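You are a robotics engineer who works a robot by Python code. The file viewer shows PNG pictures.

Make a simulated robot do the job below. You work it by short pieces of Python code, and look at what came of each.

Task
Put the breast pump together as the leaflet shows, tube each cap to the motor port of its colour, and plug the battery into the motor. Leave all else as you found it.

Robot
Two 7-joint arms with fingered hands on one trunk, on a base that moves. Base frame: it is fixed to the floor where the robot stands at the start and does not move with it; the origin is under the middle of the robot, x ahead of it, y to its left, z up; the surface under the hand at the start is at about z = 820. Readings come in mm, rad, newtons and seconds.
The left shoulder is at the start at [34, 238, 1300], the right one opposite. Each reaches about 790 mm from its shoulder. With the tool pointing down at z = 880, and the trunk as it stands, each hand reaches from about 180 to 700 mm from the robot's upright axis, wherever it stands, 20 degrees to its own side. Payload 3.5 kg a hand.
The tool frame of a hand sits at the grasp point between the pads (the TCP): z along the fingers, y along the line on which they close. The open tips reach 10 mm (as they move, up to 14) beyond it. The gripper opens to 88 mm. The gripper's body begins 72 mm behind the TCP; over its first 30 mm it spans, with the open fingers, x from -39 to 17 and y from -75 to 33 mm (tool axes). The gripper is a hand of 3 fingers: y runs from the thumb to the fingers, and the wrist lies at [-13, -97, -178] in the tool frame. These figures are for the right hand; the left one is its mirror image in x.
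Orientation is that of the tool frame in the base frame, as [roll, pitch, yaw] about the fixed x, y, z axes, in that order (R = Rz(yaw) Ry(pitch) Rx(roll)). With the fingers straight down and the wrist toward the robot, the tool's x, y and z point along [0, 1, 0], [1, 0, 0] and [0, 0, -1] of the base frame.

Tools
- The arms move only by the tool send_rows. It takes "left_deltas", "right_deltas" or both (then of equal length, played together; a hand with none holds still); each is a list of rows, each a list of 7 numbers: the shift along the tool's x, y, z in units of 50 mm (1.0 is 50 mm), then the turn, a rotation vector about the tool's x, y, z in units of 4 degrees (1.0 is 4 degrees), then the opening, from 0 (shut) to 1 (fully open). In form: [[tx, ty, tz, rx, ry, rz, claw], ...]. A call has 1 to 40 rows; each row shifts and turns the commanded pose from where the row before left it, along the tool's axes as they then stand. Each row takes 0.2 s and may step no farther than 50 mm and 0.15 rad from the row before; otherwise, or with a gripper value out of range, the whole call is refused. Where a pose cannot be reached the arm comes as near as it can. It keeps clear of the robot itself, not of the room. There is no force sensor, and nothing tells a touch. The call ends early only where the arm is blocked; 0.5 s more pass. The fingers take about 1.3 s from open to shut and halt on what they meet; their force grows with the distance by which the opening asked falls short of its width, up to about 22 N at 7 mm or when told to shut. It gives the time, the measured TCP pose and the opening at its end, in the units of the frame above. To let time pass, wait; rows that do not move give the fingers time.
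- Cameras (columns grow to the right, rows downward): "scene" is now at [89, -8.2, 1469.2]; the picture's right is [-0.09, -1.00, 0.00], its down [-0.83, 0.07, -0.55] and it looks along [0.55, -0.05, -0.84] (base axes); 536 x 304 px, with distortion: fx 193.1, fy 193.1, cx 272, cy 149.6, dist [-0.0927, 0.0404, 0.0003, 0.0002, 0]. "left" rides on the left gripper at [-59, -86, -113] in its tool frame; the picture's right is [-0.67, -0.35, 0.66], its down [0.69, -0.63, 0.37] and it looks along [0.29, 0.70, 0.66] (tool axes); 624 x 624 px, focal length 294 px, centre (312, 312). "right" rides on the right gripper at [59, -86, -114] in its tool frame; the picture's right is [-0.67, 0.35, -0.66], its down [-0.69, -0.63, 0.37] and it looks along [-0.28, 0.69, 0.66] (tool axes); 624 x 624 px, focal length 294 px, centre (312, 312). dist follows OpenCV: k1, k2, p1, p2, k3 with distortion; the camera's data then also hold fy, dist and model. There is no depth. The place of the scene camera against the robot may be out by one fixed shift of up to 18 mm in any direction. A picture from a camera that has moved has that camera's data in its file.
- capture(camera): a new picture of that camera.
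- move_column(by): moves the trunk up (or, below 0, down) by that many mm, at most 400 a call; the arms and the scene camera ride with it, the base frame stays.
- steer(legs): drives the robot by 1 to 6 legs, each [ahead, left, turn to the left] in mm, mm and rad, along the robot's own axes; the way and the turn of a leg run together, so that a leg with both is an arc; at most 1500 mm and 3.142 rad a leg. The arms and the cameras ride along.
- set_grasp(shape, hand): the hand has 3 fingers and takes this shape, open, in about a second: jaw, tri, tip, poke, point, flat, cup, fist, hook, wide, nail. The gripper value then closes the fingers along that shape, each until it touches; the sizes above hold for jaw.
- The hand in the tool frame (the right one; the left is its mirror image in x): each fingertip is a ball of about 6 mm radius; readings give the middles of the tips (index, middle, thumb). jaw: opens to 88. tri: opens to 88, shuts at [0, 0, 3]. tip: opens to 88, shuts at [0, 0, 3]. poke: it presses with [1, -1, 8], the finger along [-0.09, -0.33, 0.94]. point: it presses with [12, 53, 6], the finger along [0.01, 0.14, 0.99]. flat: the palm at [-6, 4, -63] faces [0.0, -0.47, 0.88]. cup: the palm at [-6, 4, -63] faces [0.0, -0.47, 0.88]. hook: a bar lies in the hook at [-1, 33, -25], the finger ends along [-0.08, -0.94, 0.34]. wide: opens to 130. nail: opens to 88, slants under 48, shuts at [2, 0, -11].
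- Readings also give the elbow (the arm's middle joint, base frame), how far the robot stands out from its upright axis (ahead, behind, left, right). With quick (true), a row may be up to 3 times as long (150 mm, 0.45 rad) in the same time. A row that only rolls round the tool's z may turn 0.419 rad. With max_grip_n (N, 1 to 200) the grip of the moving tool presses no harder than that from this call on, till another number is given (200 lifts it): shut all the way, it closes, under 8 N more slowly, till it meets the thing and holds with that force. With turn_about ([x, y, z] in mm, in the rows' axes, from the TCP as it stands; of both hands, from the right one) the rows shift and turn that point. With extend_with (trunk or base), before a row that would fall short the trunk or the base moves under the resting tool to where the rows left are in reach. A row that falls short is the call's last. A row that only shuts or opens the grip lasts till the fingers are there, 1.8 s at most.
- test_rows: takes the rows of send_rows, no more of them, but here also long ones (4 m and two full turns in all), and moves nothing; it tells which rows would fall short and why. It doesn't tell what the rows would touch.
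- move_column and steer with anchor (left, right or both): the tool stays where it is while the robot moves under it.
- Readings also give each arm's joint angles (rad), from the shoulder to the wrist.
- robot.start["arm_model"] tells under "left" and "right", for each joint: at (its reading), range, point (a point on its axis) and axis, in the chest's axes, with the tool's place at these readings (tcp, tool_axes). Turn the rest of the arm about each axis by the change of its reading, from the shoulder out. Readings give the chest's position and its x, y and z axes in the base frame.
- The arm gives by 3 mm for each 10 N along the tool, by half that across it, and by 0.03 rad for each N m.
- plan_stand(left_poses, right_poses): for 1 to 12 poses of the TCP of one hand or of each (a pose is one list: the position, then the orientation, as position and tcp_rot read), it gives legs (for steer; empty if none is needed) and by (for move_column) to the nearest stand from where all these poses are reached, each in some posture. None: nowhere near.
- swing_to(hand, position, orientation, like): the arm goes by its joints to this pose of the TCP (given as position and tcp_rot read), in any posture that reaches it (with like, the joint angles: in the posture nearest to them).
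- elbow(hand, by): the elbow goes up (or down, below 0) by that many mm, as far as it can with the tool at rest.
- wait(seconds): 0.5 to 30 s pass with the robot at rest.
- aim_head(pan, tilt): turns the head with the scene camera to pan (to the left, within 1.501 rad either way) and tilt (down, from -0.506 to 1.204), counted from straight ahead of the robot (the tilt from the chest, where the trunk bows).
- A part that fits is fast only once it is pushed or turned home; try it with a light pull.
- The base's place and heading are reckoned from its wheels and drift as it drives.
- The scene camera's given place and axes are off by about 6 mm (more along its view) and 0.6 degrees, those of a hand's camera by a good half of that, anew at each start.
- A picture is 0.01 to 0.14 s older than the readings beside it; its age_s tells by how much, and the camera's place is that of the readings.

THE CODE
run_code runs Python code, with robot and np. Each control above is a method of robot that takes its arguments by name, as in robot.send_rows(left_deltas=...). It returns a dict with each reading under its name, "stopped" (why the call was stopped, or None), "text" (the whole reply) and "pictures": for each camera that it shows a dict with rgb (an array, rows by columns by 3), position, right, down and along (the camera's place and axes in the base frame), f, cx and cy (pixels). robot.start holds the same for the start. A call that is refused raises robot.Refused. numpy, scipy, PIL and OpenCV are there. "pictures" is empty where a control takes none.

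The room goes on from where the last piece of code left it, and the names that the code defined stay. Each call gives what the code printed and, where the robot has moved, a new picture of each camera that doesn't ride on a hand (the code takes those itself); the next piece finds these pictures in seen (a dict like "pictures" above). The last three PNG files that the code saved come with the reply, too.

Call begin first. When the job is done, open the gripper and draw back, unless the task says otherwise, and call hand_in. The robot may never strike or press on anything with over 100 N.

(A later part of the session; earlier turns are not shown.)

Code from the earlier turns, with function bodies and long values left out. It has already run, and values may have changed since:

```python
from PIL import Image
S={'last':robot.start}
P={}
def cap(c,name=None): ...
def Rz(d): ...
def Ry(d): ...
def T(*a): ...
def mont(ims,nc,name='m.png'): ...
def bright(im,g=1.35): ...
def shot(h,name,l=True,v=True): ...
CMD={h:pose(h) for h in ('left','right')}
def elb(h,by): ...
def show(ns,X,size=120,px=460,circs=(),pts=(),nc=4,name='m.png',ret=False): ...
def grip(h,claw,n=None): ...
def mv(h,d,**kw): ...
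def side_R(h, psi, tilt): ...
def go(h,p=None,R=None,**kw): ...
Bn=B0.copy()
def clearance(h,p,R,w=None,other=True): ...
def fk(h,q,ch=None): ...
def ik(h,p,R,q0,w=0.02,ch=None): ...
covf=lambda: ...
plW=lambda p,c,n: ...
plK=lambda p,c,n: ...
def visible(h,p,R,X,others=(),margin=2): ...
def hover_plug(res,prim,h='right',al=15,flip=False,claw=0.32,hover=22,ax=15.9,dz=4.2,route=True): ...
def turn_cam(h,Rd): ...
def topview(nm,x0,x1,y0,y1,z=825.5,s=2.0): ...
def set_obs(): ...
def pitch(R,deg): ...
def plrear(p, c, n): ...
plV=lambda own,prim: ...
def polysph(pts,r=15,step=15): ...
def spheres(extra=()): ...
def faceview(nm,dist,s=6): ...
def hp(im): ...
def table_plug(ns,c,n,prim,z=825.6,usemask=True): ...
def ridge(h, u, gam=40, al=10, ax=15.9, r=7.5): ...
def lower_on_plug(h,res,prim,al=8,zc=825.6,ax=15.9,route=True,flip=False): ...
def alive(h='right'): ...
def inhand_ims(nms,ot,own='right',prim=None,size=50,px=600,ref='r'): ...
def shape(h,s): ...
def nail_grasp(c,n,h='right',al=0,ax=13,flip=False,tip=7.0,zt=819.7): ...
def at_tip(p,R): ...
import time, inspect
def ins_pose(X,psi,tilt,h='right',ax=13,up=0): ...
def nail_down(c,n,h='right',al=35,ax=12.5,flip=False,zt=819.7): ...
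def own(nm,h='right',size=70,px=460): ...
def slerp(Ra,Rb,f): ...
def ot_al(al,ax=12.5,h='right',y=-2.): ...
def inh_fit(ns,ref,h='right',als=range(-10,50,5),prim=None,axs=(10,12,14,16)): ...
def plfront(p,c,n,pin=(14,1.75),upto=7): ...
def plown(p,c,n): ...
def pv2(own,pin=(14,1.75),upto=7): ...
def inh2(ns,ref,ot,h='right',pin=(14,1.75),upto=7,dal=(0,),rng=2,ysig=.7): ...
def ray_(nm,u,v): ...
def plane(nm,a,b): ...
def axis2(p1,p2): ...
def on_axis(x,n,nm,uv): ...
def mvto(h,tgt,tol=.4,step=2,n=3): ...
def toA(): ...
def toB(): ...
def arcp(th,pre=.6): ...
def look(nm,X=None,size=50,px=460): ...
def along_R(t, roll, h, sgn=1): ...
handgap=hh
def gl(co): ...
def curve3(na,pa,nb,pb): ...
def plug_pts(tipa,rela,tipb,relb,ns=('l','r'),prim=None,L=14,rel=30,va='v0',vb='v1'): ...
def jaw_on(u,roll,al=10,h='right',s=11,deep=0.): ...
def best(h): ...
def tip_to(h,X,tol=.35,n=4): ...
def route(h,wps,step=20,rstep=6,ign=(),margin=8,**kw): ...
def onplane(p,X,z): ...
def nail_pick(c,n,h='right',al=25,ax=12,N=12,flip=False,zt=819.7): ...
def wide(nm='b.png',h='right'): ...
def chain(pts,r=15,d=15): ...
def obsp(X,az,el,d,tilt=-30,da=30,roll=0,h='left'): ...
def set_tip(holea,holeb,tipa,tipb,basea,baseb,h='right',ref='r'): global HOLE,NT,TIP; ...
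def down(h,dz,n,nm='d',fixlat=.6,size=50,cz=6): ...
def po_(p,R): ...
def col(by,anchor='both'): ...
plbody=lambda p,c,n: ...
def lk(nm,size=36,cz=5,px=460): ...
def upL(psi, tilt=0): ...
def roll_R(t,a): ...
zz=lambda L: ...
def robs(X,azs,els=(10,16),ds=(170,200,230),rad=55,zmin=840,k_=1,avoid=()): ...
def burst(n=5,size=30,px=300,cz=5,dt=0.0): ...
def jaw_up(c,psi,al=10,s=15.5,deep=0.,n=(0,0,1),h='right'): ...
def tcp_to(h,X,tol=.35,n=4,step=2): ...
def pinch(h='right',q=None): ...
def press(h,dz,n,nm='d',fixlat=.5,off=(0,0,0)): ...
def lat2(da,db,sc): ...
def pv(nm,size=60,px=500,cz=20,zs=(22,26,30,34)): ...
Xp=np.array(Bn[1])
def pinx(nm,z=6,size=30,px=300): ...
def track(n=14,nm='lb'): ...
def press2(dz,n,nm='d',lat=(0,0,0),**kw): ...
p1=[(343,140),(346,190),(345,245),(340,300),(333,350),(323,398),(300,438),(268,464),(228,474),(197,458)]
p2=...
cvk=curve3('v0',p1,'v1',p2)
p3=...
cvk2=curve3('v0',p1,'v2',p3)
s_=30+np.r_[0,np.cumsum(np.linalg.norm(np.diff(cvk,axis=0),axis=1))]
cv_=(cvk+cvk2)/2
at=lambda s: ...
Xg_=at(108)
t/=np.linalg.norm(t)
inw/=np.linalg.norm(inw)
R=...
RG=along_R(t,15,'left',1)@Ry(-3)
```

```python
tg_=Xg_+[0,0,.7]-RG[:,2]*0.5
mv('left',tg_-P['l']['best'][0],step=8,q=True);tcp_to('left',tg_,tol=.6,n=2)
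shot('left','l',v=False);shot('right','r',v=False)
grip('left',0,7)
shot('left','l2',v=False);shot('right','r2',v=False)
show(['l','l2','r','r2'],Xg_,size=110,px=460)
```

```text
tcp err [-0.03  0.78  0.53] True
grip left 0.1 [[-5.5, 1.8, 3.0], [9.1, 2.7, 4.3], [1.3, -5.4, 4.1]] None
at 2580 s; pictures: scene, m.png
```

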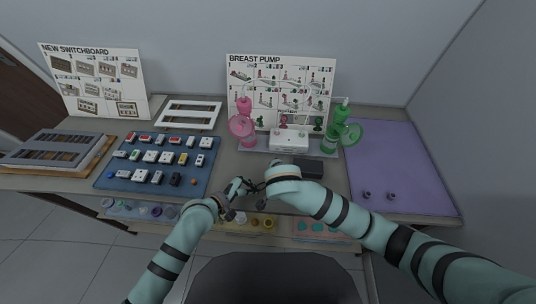

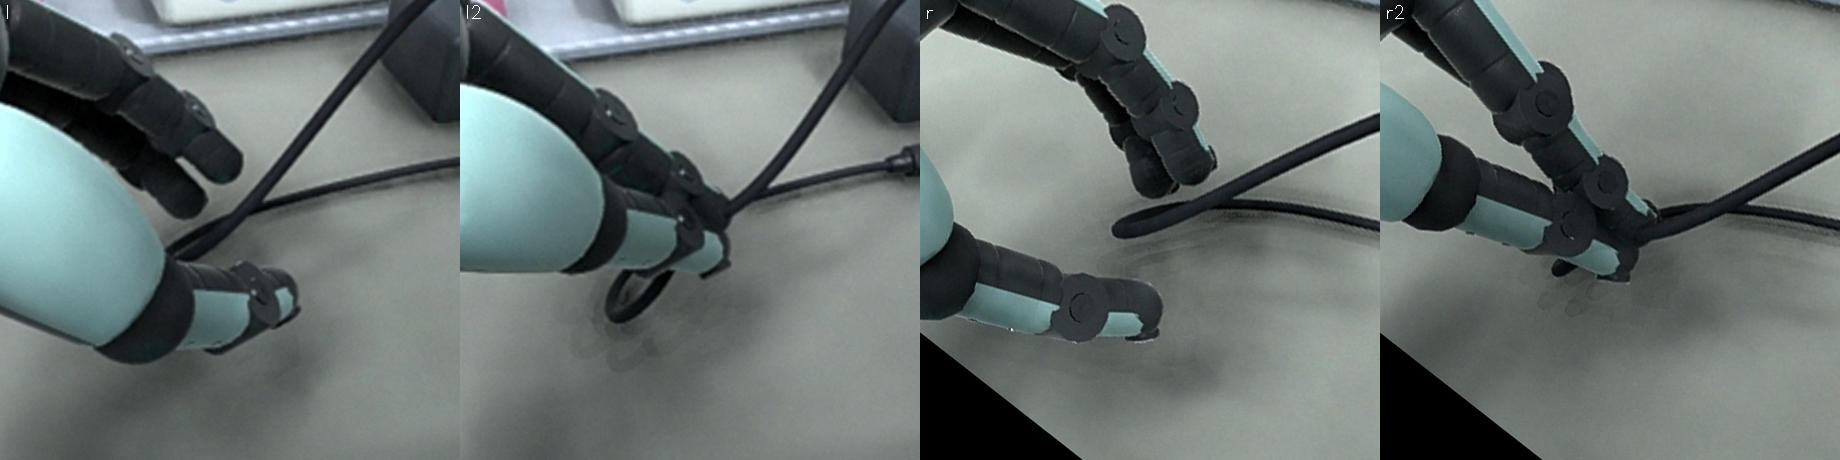

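```python
mv('left',-RG[:,2]*12,step=4,q=True);print(S['last']['left_fingertips'])
shot('left','l3',v=False);shot('right','r3',v=False)
mont([own('l2','left',90,460),own('l3','left',90,460)]+show(['r2','r3'],Xg_,size=110,px=460,ret=True),4)
```

```text
[[-7.0, 3.4, 4.1], [11.0, 0.8, 4.4], [1.3, -5.4, 4.1]]
at 2585 s; pictures: scene, m.png
```

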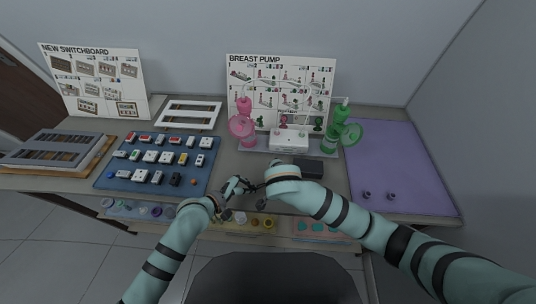

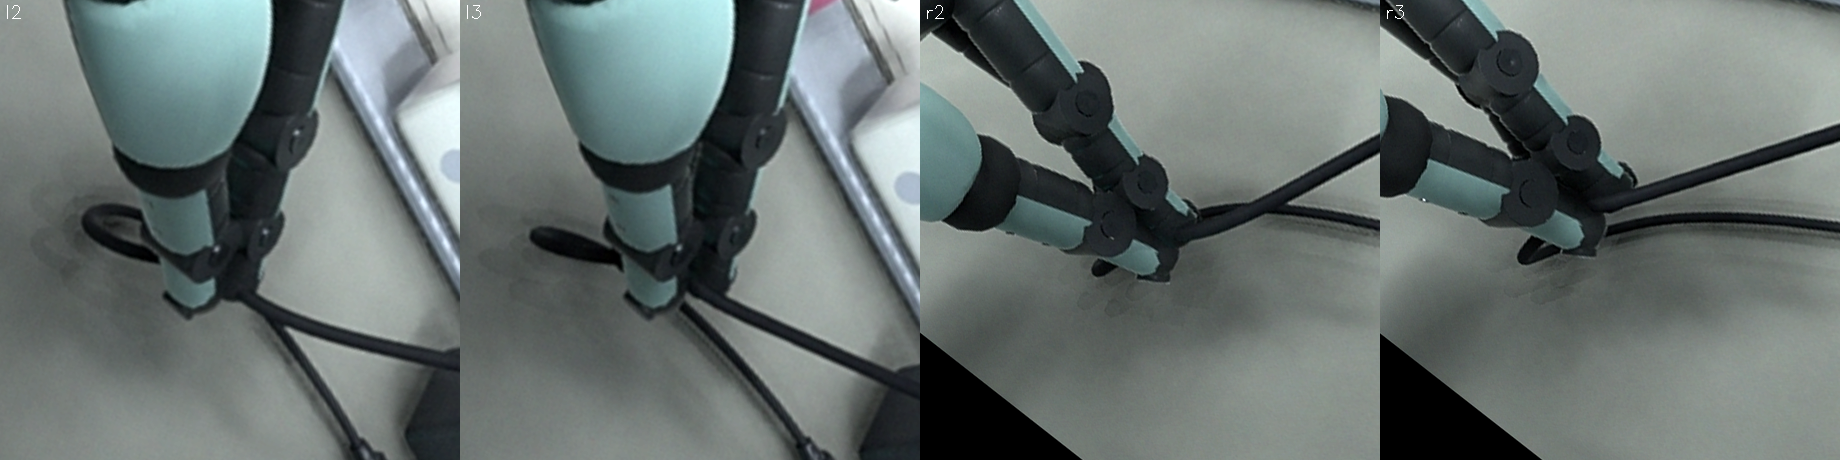

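```python
mv('left',RG[:,2]*9,step=4,q=True)
grip('right',0.3)
p,R=CMD['right']
route('right',[(p+np.array([0,-10,30]),R),(np.array([400,110,945.]),slerp(R,side_R('right',45,25),.5))],step=12)
shape('right','jaw');grip('right',0.3)
Rf2=upL(0,8)
wps=[(np.array([385,275,915.]),slerp(RG,Rf2,.3)),(np.array([420,260,960.]),slerp(RG,Rf2,.65)),(np.array([440,245,1015.]),Rf2)]
q=np.array(S['last']['left_joint angles'])
for w in wps:
    q,e=ik('left',*w,q);print(np.round(q,2),round(e,2),{k:round(v) for k,v in clearance('left',*w).items() if v<60})
shot('left','l',v=False);shot('right','r',v=False)
Image.fromarray(np.hstack([bright(P[n]['rgb'],1.4) for n in ('l','r')])).save('b.png')
```

```text
grip right 26.1 [[2.8, 18.7, -10.6], [-6.1, -2.5, -40.6], [1.2, -19.8, -10.6]] None
3 rows: every row is in reach
right [397.4 108.4 948.2] [0.096, 0.52, -0.616, 2.238, 0.286, -1.4, 1.593] [69.3, -145.3, 1008.0] 26.1
jaw 77.9 [[5.1, 48.4, 2.0], [-8.9, 45.5, 3.9], [0.5, -49.3, 1.5]] None
grip right 26.6 [[4.8, 19.2, 3.1], [-9.2, 18.5, 3.2], [-0.2, -18.7, 2.2]] None
[-0.12  0.22 -0.48  2.02  0.43 -0.66  0.21] 0.0 {}
[ 0.04  0.3  -0.65  2.03  0.03 -0.61 -0.14] 0.0 {}
[ 0.28  0.47 -0.85  2.05 -0.22 -0.62 -0.47] 0.0 {}
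at 2599 s; pictures: scene, b.png
```

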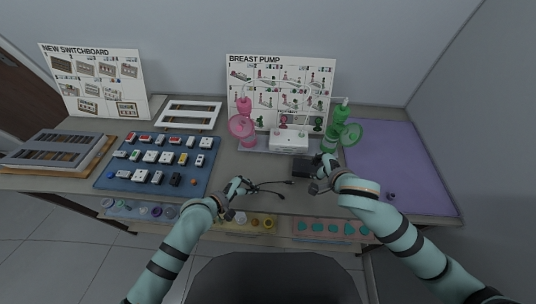

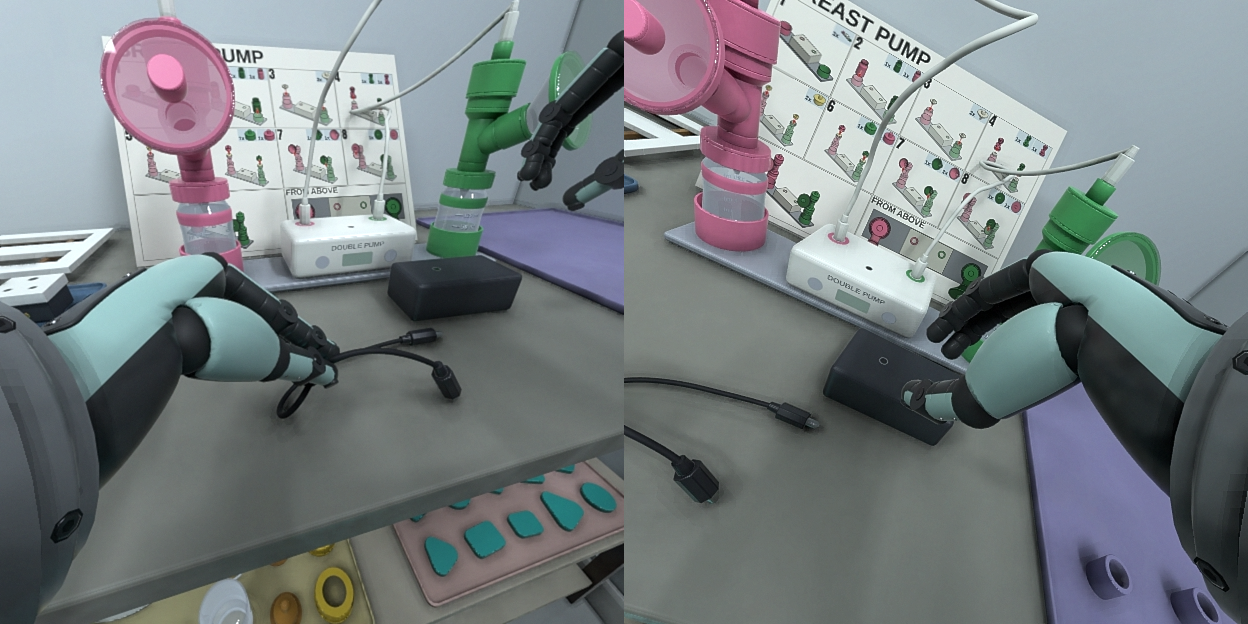

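```python
route('left',wps,step=8,rstep=4);robot.wait(seconds=1.5)
shot('left','l',v=False);shot('right','r',v=False)
Image.fromarray(np.hstack([bright(P[n]['rgb'],1.4) for n in ('l','r')])).save('b.png');print(S['last']['left_fingertips'])
```

```text
6 rows: every row is in reach
left [ 438.7  245.1 1016.7] [0.264, 0.473, -0.85, 2.072, -0.222, -0.625, -0.482] [111.4, 581.0, 1006.1] 0.1
[[-7.0, 3.4, 4.1], [9.9, 0.8, 3.8], [0.3, -4.3, 4.3]]
at 2609 s; pictures: scene, b.png
```

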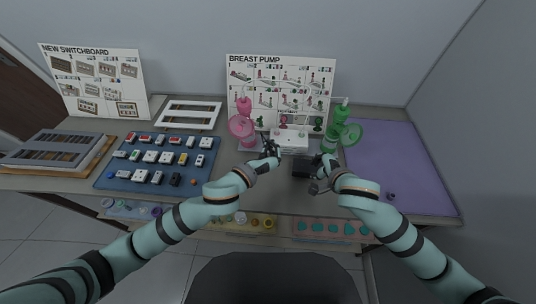

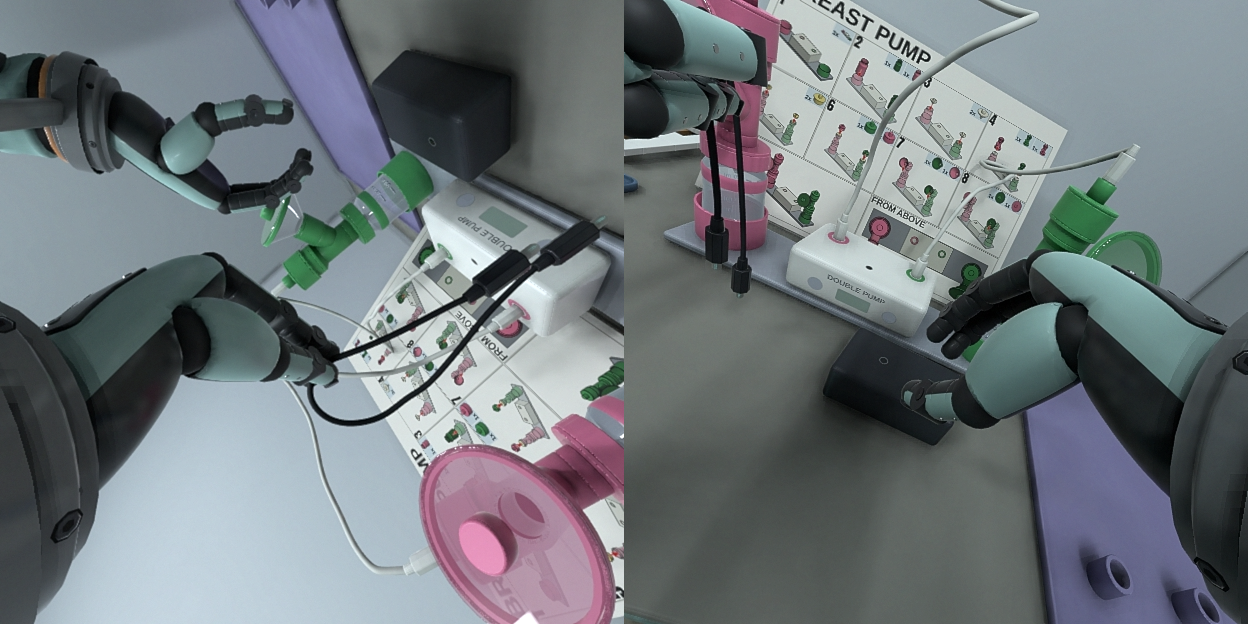

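```python
show(['l','r'],[450,243,930.],size=190,px=700)
```

```text
at 2609 s; pictures: m.png
```

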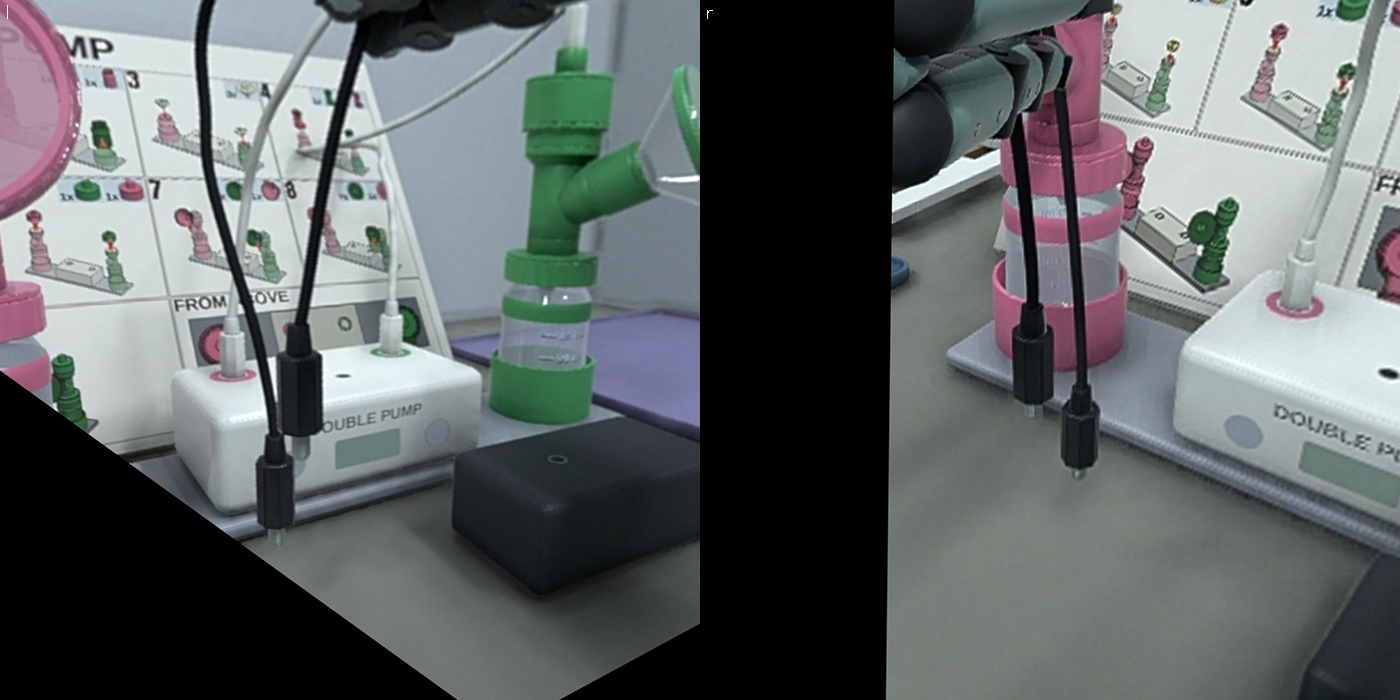

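```python
tB=T('v0',302,458,'v1',331,417);tA=T('v0',277,544,'v1',377,480);rB=T('v0',299,326,'v1',333,306);rA=T('v0',274,436,'v1',381,385);print(tB,tA,rB,rA)
tl,Rl=P['l']['best'];oA=tA[0]-tl;oB=tB[0]-tl;print(tl,oA,oB)
Xm=np.array(Bn[2]);Xb=np.array([468.5,122.6,861])
pr_,Rr_=jaw_up(Xm+[0,0,3],34,al=12,s=14)
print({k:round(v) for k,v in clearance('right',pr_,Rr_,w=12,other=False).items() if v<60})
for psi in (-45,-30,-15,0,15):
    p=Xm+[0,0,-3]-Rz(psi)@oA;R=upL(psi,8);q,e=ik('left',p,R,S['last']['left_joint angles'])
    print(psi,np.round(p),'B',np.round(p+Rz(psi)@oB-Xm),np.round(q,2),round(e,2),{k:round(v) for k,v in clearance('left',p,R,other=False).items() if v<60},'gap',round(handgap(p,R,0,pr_,Rr_,26)))
```

```text
(array([457.48, 254.15, 898.07]), array([0.14, 0.14])) (array([481.5 , 250.81, 856.7 ]), array([0.51, 0.51])) (array([458.63, 253.68, 936.26]), array([0., 0.])) (array([482.29, 250.66, 895.93]), array([0.29, 0.29]))
[ 437.92  243.87 1015.02] [  43.59    6.94 -158.31] [  19.57   10.28 -116.95]
{'motor': 4, 'batt': 15, 'tg': 8, 'pm': 38, 'tp': 41, 'table': 52}
-45 [ 530.  195. 1037.] B [-15.  19.  38.] [ 0.57  0.05 -0.13  1.33  1.9  -1.42 -2.33] 0.0 {'p': -25, 'tp': 13} gap 44
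-30 [ 525.  185. 1037.] B [-19.  15.  38.] [ 0.48  0.19 -0.41  1.56  1.61 -0.84 -2.23] 0.0 {'p': 14, 'tp': 16} gap 31
-15 [ 522.  173. 1037.] B [-22.   9.  38.] [ 0.73  0.49 -1.01  1.7  -0.01 -0.32 -0.46] 0.0 {'p': 53, 'tp': 16} gap 26
0 [ 522.  162. 1037.] B [-24.   3.  38.] [ 0.56  0.23 -0.85  1.7  -0.15 -0.63 -0.48] 0.0 {'tp': 18} gap 23
15 [ 526.  151. 1037.] B [-24.  -3.  38.] [ 0.48 -0.03 -0.77  1.58 -0.45 -0.83 -0.35] 0.0 {'g': 55, 'tp': 19} gap 4
at 2609 s; pictures: none, as the robot has not moved
```

```python
sc_=cap('scene');P['sc']=sc_
X0=tl+[30,10,0]
ims=show(['l','sc','r'],X0,size=170,px=600,ret=True,pts=[tl,tA[0],tB[0],Xm,Xp]);mont(ims,3)
```

```text
at 2609 s; pictures: m.png
```

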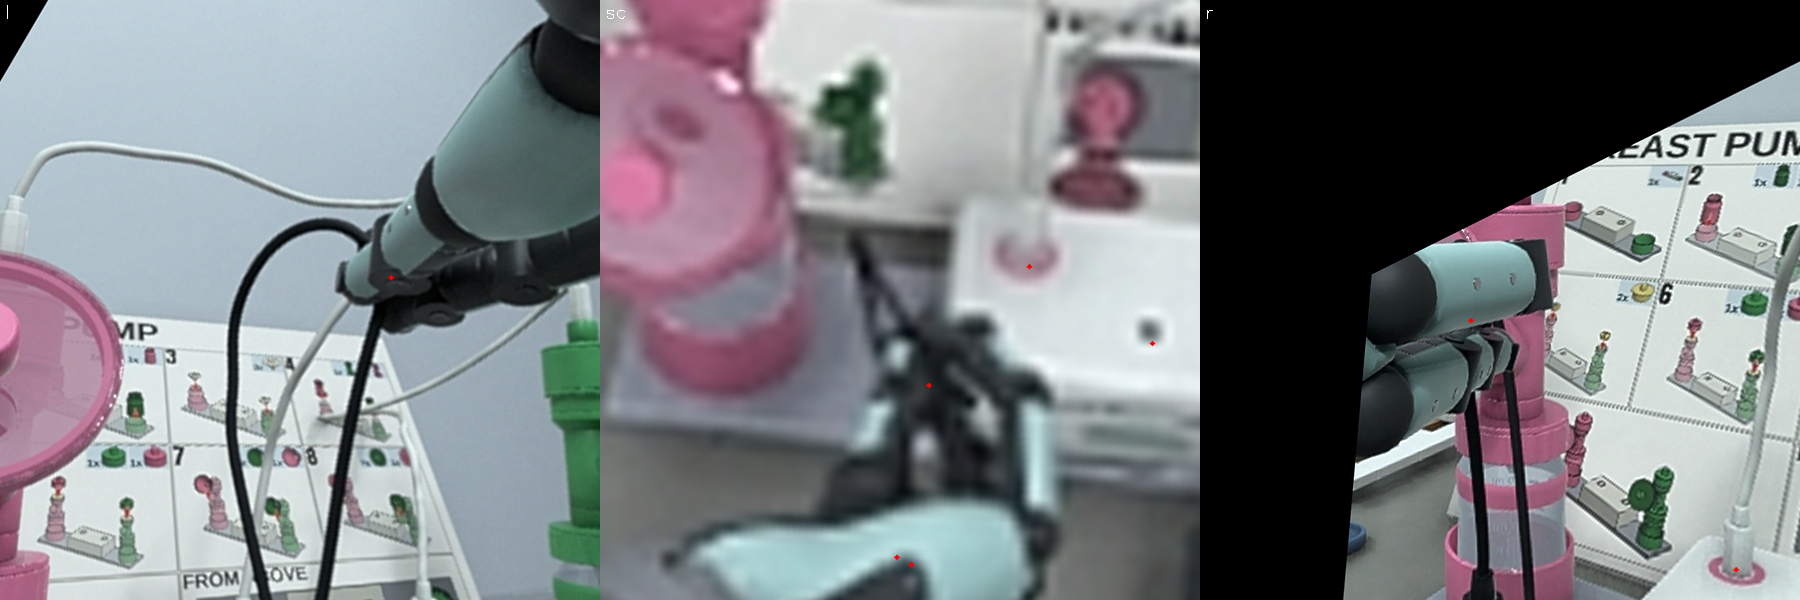

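```python
old=CMD['left'];CMD['left']=(Xm+[0,0,0]-oA,upL(0,8))
RO=robs(Xm+[0,0,5],range(190,250,10),els=(10,16,24),ds=(170,200,230,260),rad=45,k_=2,zmin=835)
CMD['left']=old
for ps in (50,60,70):
    p,R=jaw_up(Xb+[0,0,3],ps,al=6,s=14);q,e=ik('right',p,R,[.3,.3,-.7,1.9,-.4,-.9,2.7]);print(ps,np.round(q,2),round(e,2),np.round(fk('right',q)[2][3]),{k:round(v) for k,v in clearance('right',p,R,w=12,other=False).items() if v<60},round(handgap(Xb-oB-[0,0,7],upL(0,8),0,p,R,26)))
p,R=jaw_up(Xm+[0,0,3],34,al=9,s=14);q,e=ik('right',p,R,[.3,.3,-.7,1.9,-.4,-.9,2.7]);print(np.round(q,2),round(e,2),np.round(fk('right',q)[2][3]))
```

```text
190 202 (10, 200, -45, 25, -30) [518.  88. 914.] 71 [ 0.4  0.6 -1.   1.7 -0.4 -1.1  1.5] [ 164. -150. 1043.]
190 205 (16, 200, -45, 25, -30) [522.  89. 934.] 68 [ 0.5  0.6 -1.   1.8 -0.4 -1.1  1.5] [ 168. -152. 1046.]
200 235 (10, 260, -30, 25, 0) [451.  12. 876.] 177 [ 0.1  0.7 -0.7  1.9 -0.3 -1.1  1.7] [  76. -183. 1030.]
200 237 (10, 230, -45, 10, -30) [505. 111. 919.] 65 [ 0.4  0.7 -0.9  1.7 -0.6 -0.5  1.3] [ 150. -184. 1058.]
50 [-0.1  -0.04 -0.17  1.49 -0.69  0.16  2.04] 0.0 [  7.   4. 972.] {'motor': 52, 'batt': 1, 'table': 13} 8
60 [-0.02  0.18 -0.31  1.46 -0.61  0.2   2.16] 0.0 [ 31. -58. 975.] {'motor': 50, 'batt': 1, 'table': 13} 9
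70 [ 0.08  0.35 -0.44  1.39 -0.54  0.31  2.21] 0.0 [  64. -104.  989.] {'g': 59, 'motor': 44, 'batt': 1, 'table': 13} 17
[ 0.19 -0.28 -0.08  1.26 -1.57 -0.31  2.97] 1.04 [ 91.  76. 993.]
at 2609 s; pictures: none, as the robot has not moved
```

```python
col(-70)
Xo=Xm+[0,0,5]
ka=obsp(Xo,195,12,215,-45,25,-30,'right');print(ka[0],{k:round(v) for k,v in clearance('right',*ka,w=26,other=False).items() if v<60})
route('right',[(np.array([450,85,935.]),slerp(CMD['right'][1],ka[1],.6)),ka])
pL=Xm+[0,0,14]-oA;RL=upL(0,8);e_=P['l']['best'][0]-CMD['left'][0]
route('left',[(np.array([450,200,pL[2]]),RL),(pL+[-25,-12,0],RL)],step=8,ign=('tp',))
robot.wait(seconds=1.5);shot('left','l');shot('right','r')
Image.fromarray(np.hstack([bright(P[n]['rgb'],1.3) for n in ('l','r')])).save('b.png')
```

```text
None [-4.7, 227.3, 1204.9] [-279.0, 176.0] [0.9966, 0.0086, -0.0819]
left [-1.77 -2.72  1.6 ]
right [-1.02 -1.27  2.6 ]
elbows [150.5, 588.3, 948.0] [94.0, -128.4, 931.2] [0.394, 0.503, -0.819, 2.288, 0.017, -0.915, -0.494] [0.182, 0.459, -0.51, 2.443, 0.49, -1.733, 1.607]
[512.16  80.52 923.84] {'g': 20, 'motor': 48, 'batt': 40, 'tg': 46}
3 rows: every row is in reach
right [513.3  80.7 923.7] [0.466, 0.754, -0.852, 2.061, -0.178, -1.152, 1.265] [171.1, -190.3, 994.9] 26.6
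2 rows: every row is in reach
left [ 497.4  152.3 1052.1] [0.679, 0.225, -0.82, 1.993, 0.105, -1.037, -0.489] [227.3, 492.4, 967.2] 0.1
loc 77 dt [-2.31 -1.63 -0.79] dr [0.1  0.11 0.15] rms 0.034
loc 88 dt [-0.67  0.16 -0.14] dr [ 0.05 -0.01  0.01] rms 0.036
at 2620 s; pictures: scene, b.png
```

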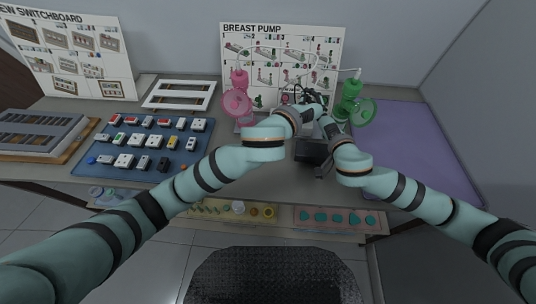

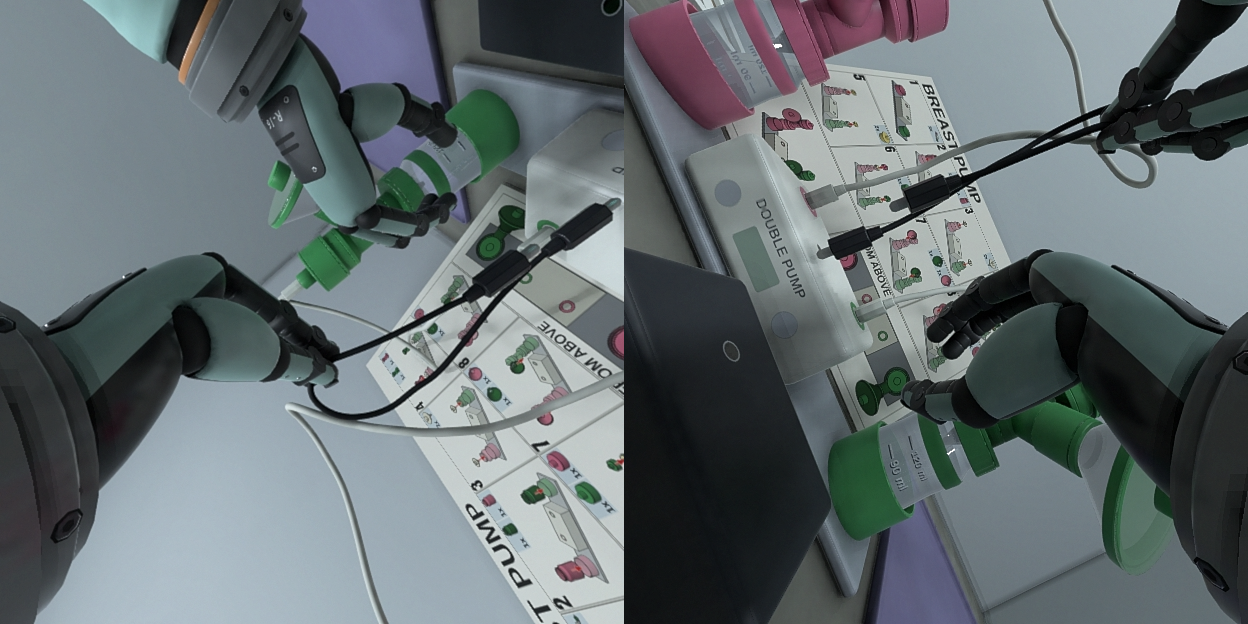

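```python
RL=upL(0,18)
go('left',CMD['left'][0]+[2,0,0],RL,step=4,rstep=2,q=True);robot.wait(seconds=1.5)
shot('left','l',v=False);shot('right','r',v=False)
show(['l','r'],Xm+[-10,-5,18],size=90,px=620,pts=[Xm])
Image.fromarray(np.hstack([bright(P[n]['rgb'],1.3) for n in ('l','r')])).save('b.png')
```

```text
at 2623 s; pictures: scene, m.png, b.png
```

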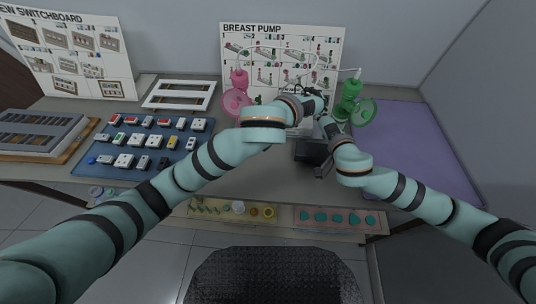

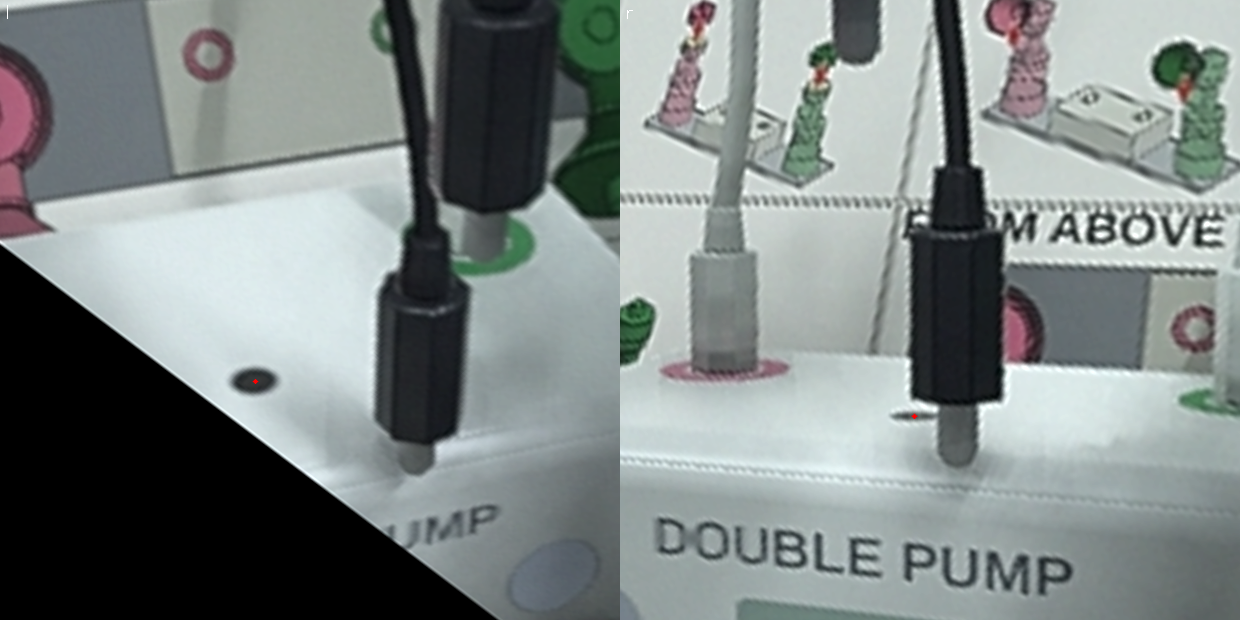

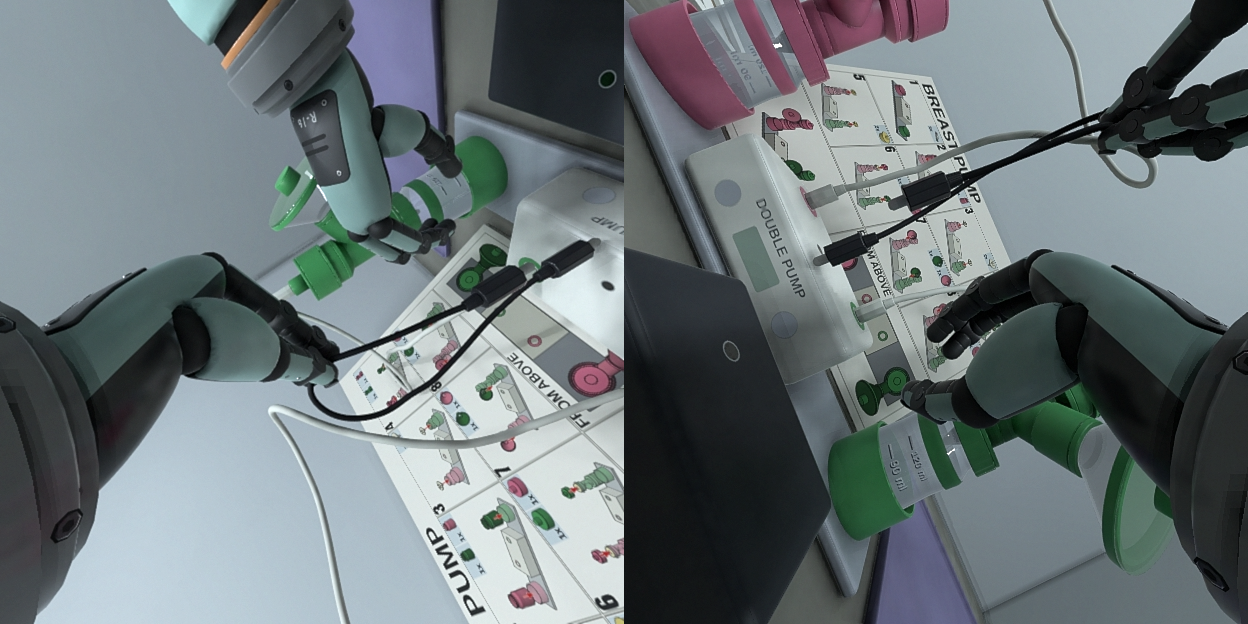

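```python
hl=T('v0',254,381,'v1',294,415);tp=T('v0',416,470,'v1',337,467);print(hl,tp)
HOLE=hl[0].copy();d=HOLE+[0,0,4]-tp[0];print(d)
mv('left',[0,0,max(d[2],0)+2],step=2,q=True)
mv('left',[d[0],d[1],0],step=2.5,q=True);mv('left',[0,0,min(d[2],0)-2],step=2,q=True);robot.wait(seconds=2)
shot('left','l',v=False);shot('right','r',v=False)
show(['l','r'],HOLE+[0,0,12],size=50,px=600,pts=[HOLE,HOLE+[0,0,4]])
Image.fromarray(np.hstack([bright(P[n]['rgb'],1.3) for n in ('l','r')])).save('b.png')
```

```text
(array([566.13, 168.91, 881.41]), array([0.07, 0.07])) (array([536.88, 155.2 , 881.14]), array([0.05, 0.05]))
[29.26 13.71  4.27]
at 2629 s; pictures: scene, m.png, b.png
```

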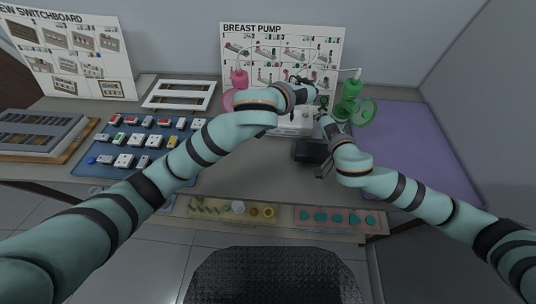

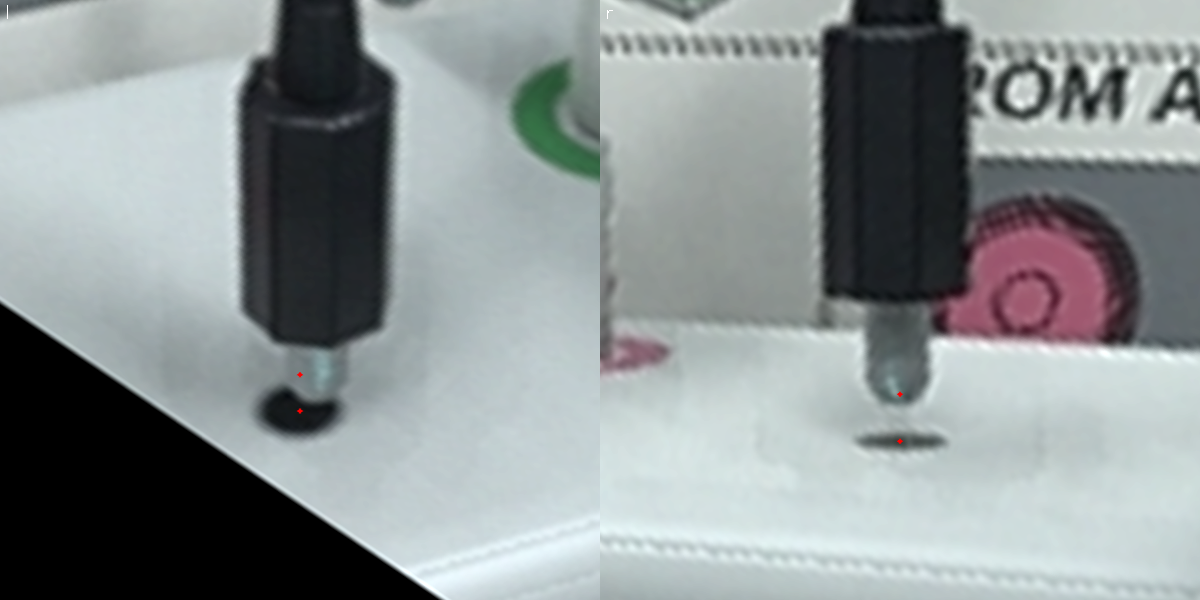

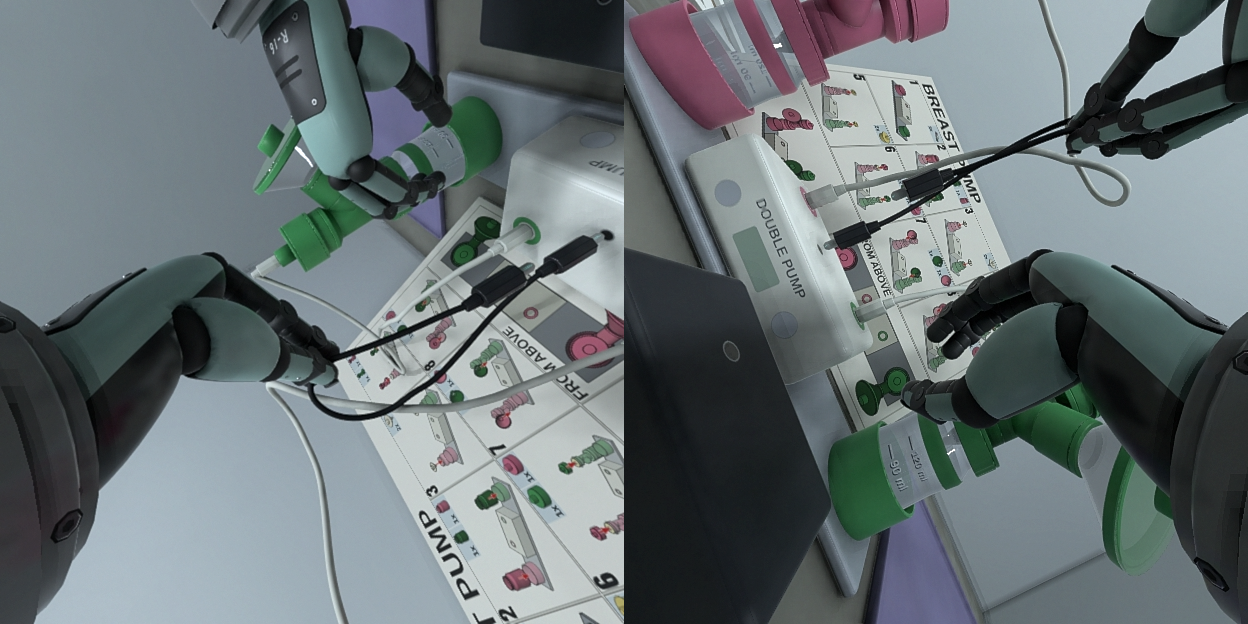

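```python
v=lat2(15.5,-1,12);print(v)
tl=best('left')[0];tcp_to('left',tl-v+[0,0,-1],tol=.4,n=3,step=1);robot.wait(seconds=1)
def two(size=44,px=400,cz=12,pts=None):
    shot('left','l',v=False);shot('right','r',v=False);return show(['l','r'],HOLE+[0,0,cz],size=size,px=px,ret=True,pts=[HOLE] if pts is None else pts)
ims=two();ref_=best('left')[0]
for dz in (2,2,1.5):
    e=ref_-best('left')[0];e[2]=0
    mv('left',np.clip(e,-.6,.6)*.7+[0,0,-dz],step=1,q=True);ims+=two()
mont(ims,4)
```

```text
[-1.98 -0.44  0.  ]
tcp err [-0.06 -0.21 -0.12] True
at 2636 s; pictures: scene, m.png
```

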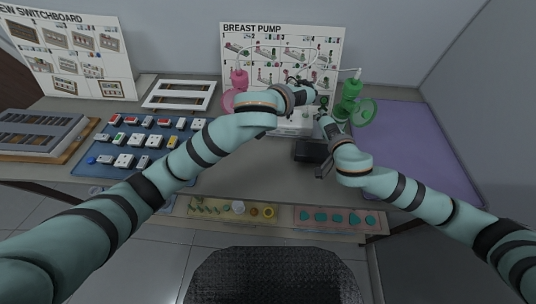

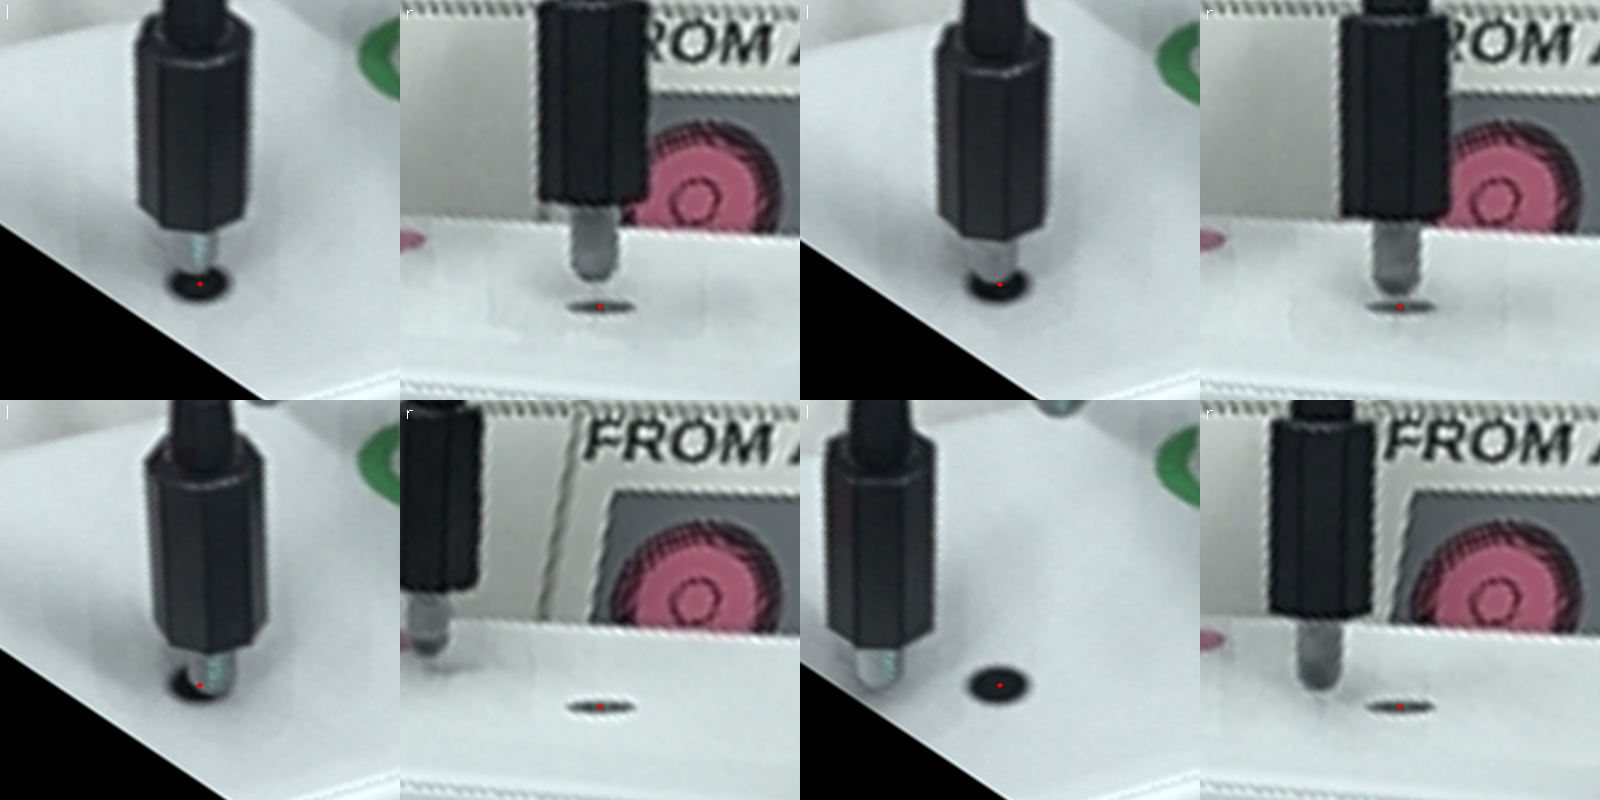

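```python
robot.wait(seconds=2);ims=two(size=70,px=600);mont(ims,2);print(S['last']['left_fingertips'])
Image.fromarray(np.hstack([bright(P[n]['rgb'],1.3) for n in ('l','r')])).save('b.png')
```

```text
[[-7.0, 3.4, 4.1], [9.9, 0.8, 3.8], [0.3, -4.3, 4.3]]
at 2638 s; pictures: scene, m.png, b.png
```

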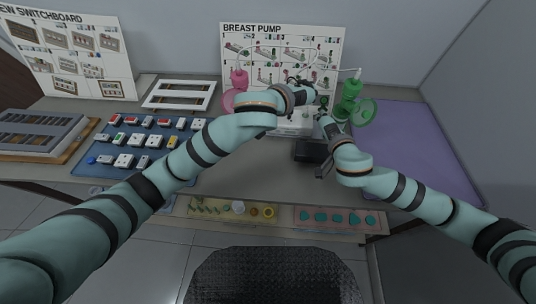

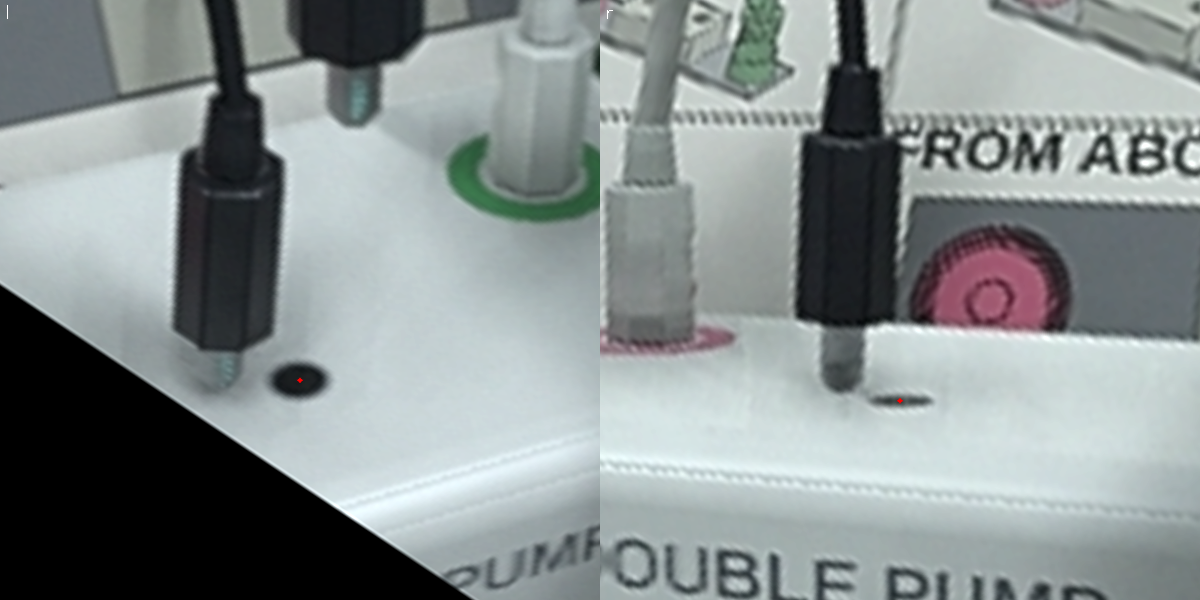

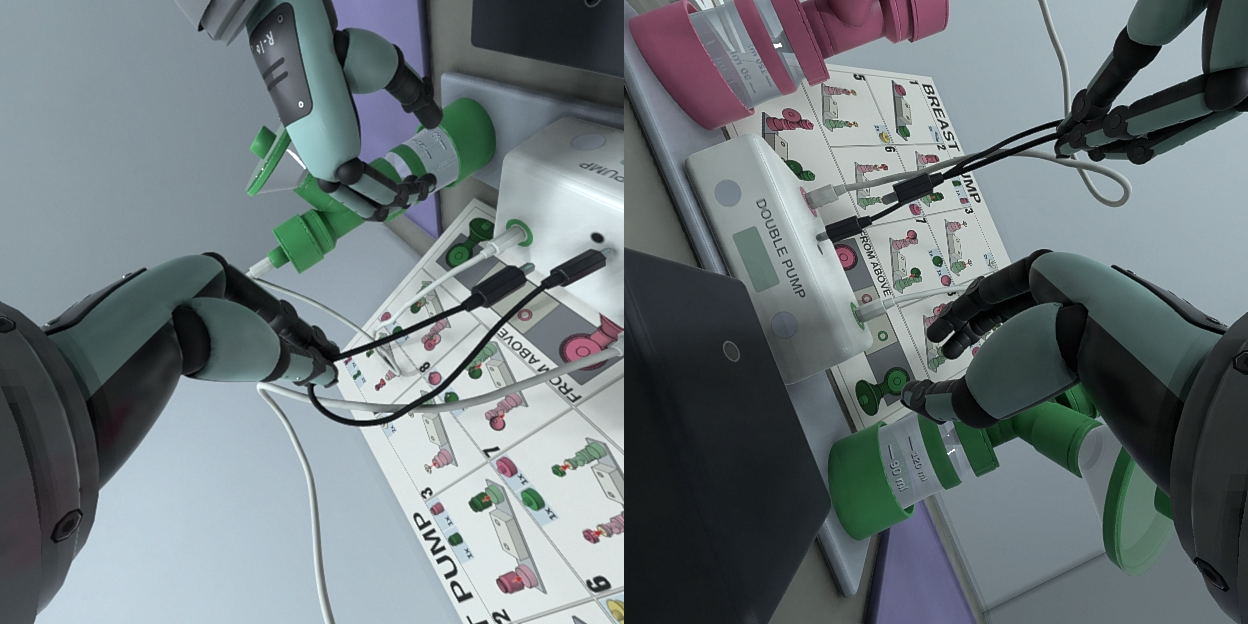

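```python
mv('left',[0,0,2],step=1,q=True);robot.wait(seconds=2)
ims=[]
for i in range(3): ims+=two(size=50,px=400);time.sleep(.17)
mont(ims,6)
```

```text
at 2640 s; pictures: scene
```

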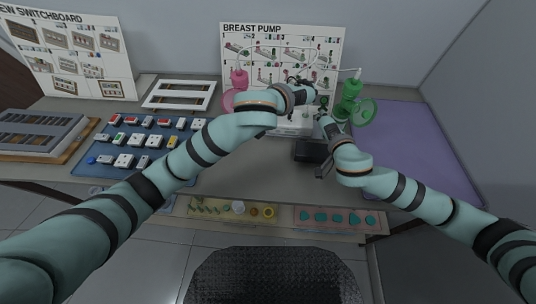

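```python
mont(ims[0::2]+ims[1::2],3,'c.png')
```

```text
at 2640 s; pictures: c.png
```

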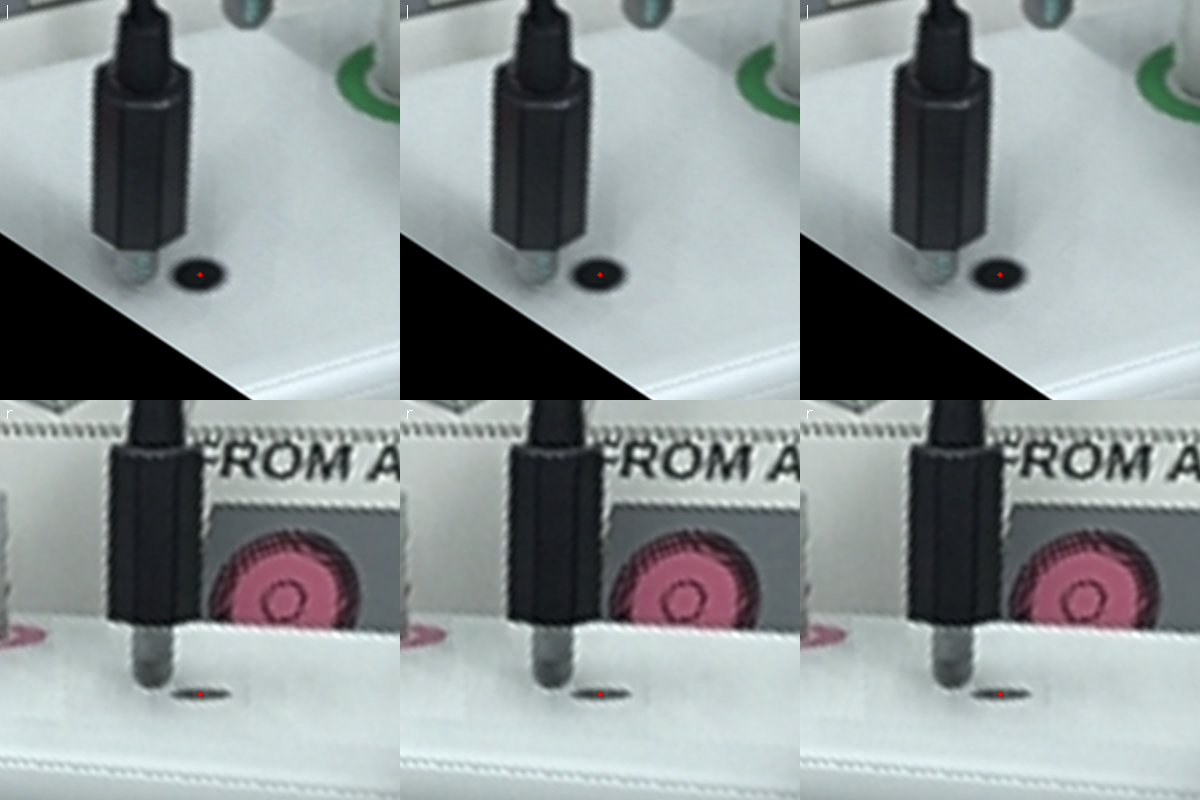

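```python
v=lat2(-61,-47,8);print(v)
mv('left',[0,0,2],step=1,q=True)
tl=best('left')[0];tcp_to('left',tl-v,tol=.5,n=2,step=1);robot.wait(seconds=1.5)
mont(two(size=40,px=600,cz=8),2)
```

```text
[3.21 6.93 0.  ]
tcp err [-0.27  0.66  0.42] True
at 2645 s; pictures: scene, m.png
```

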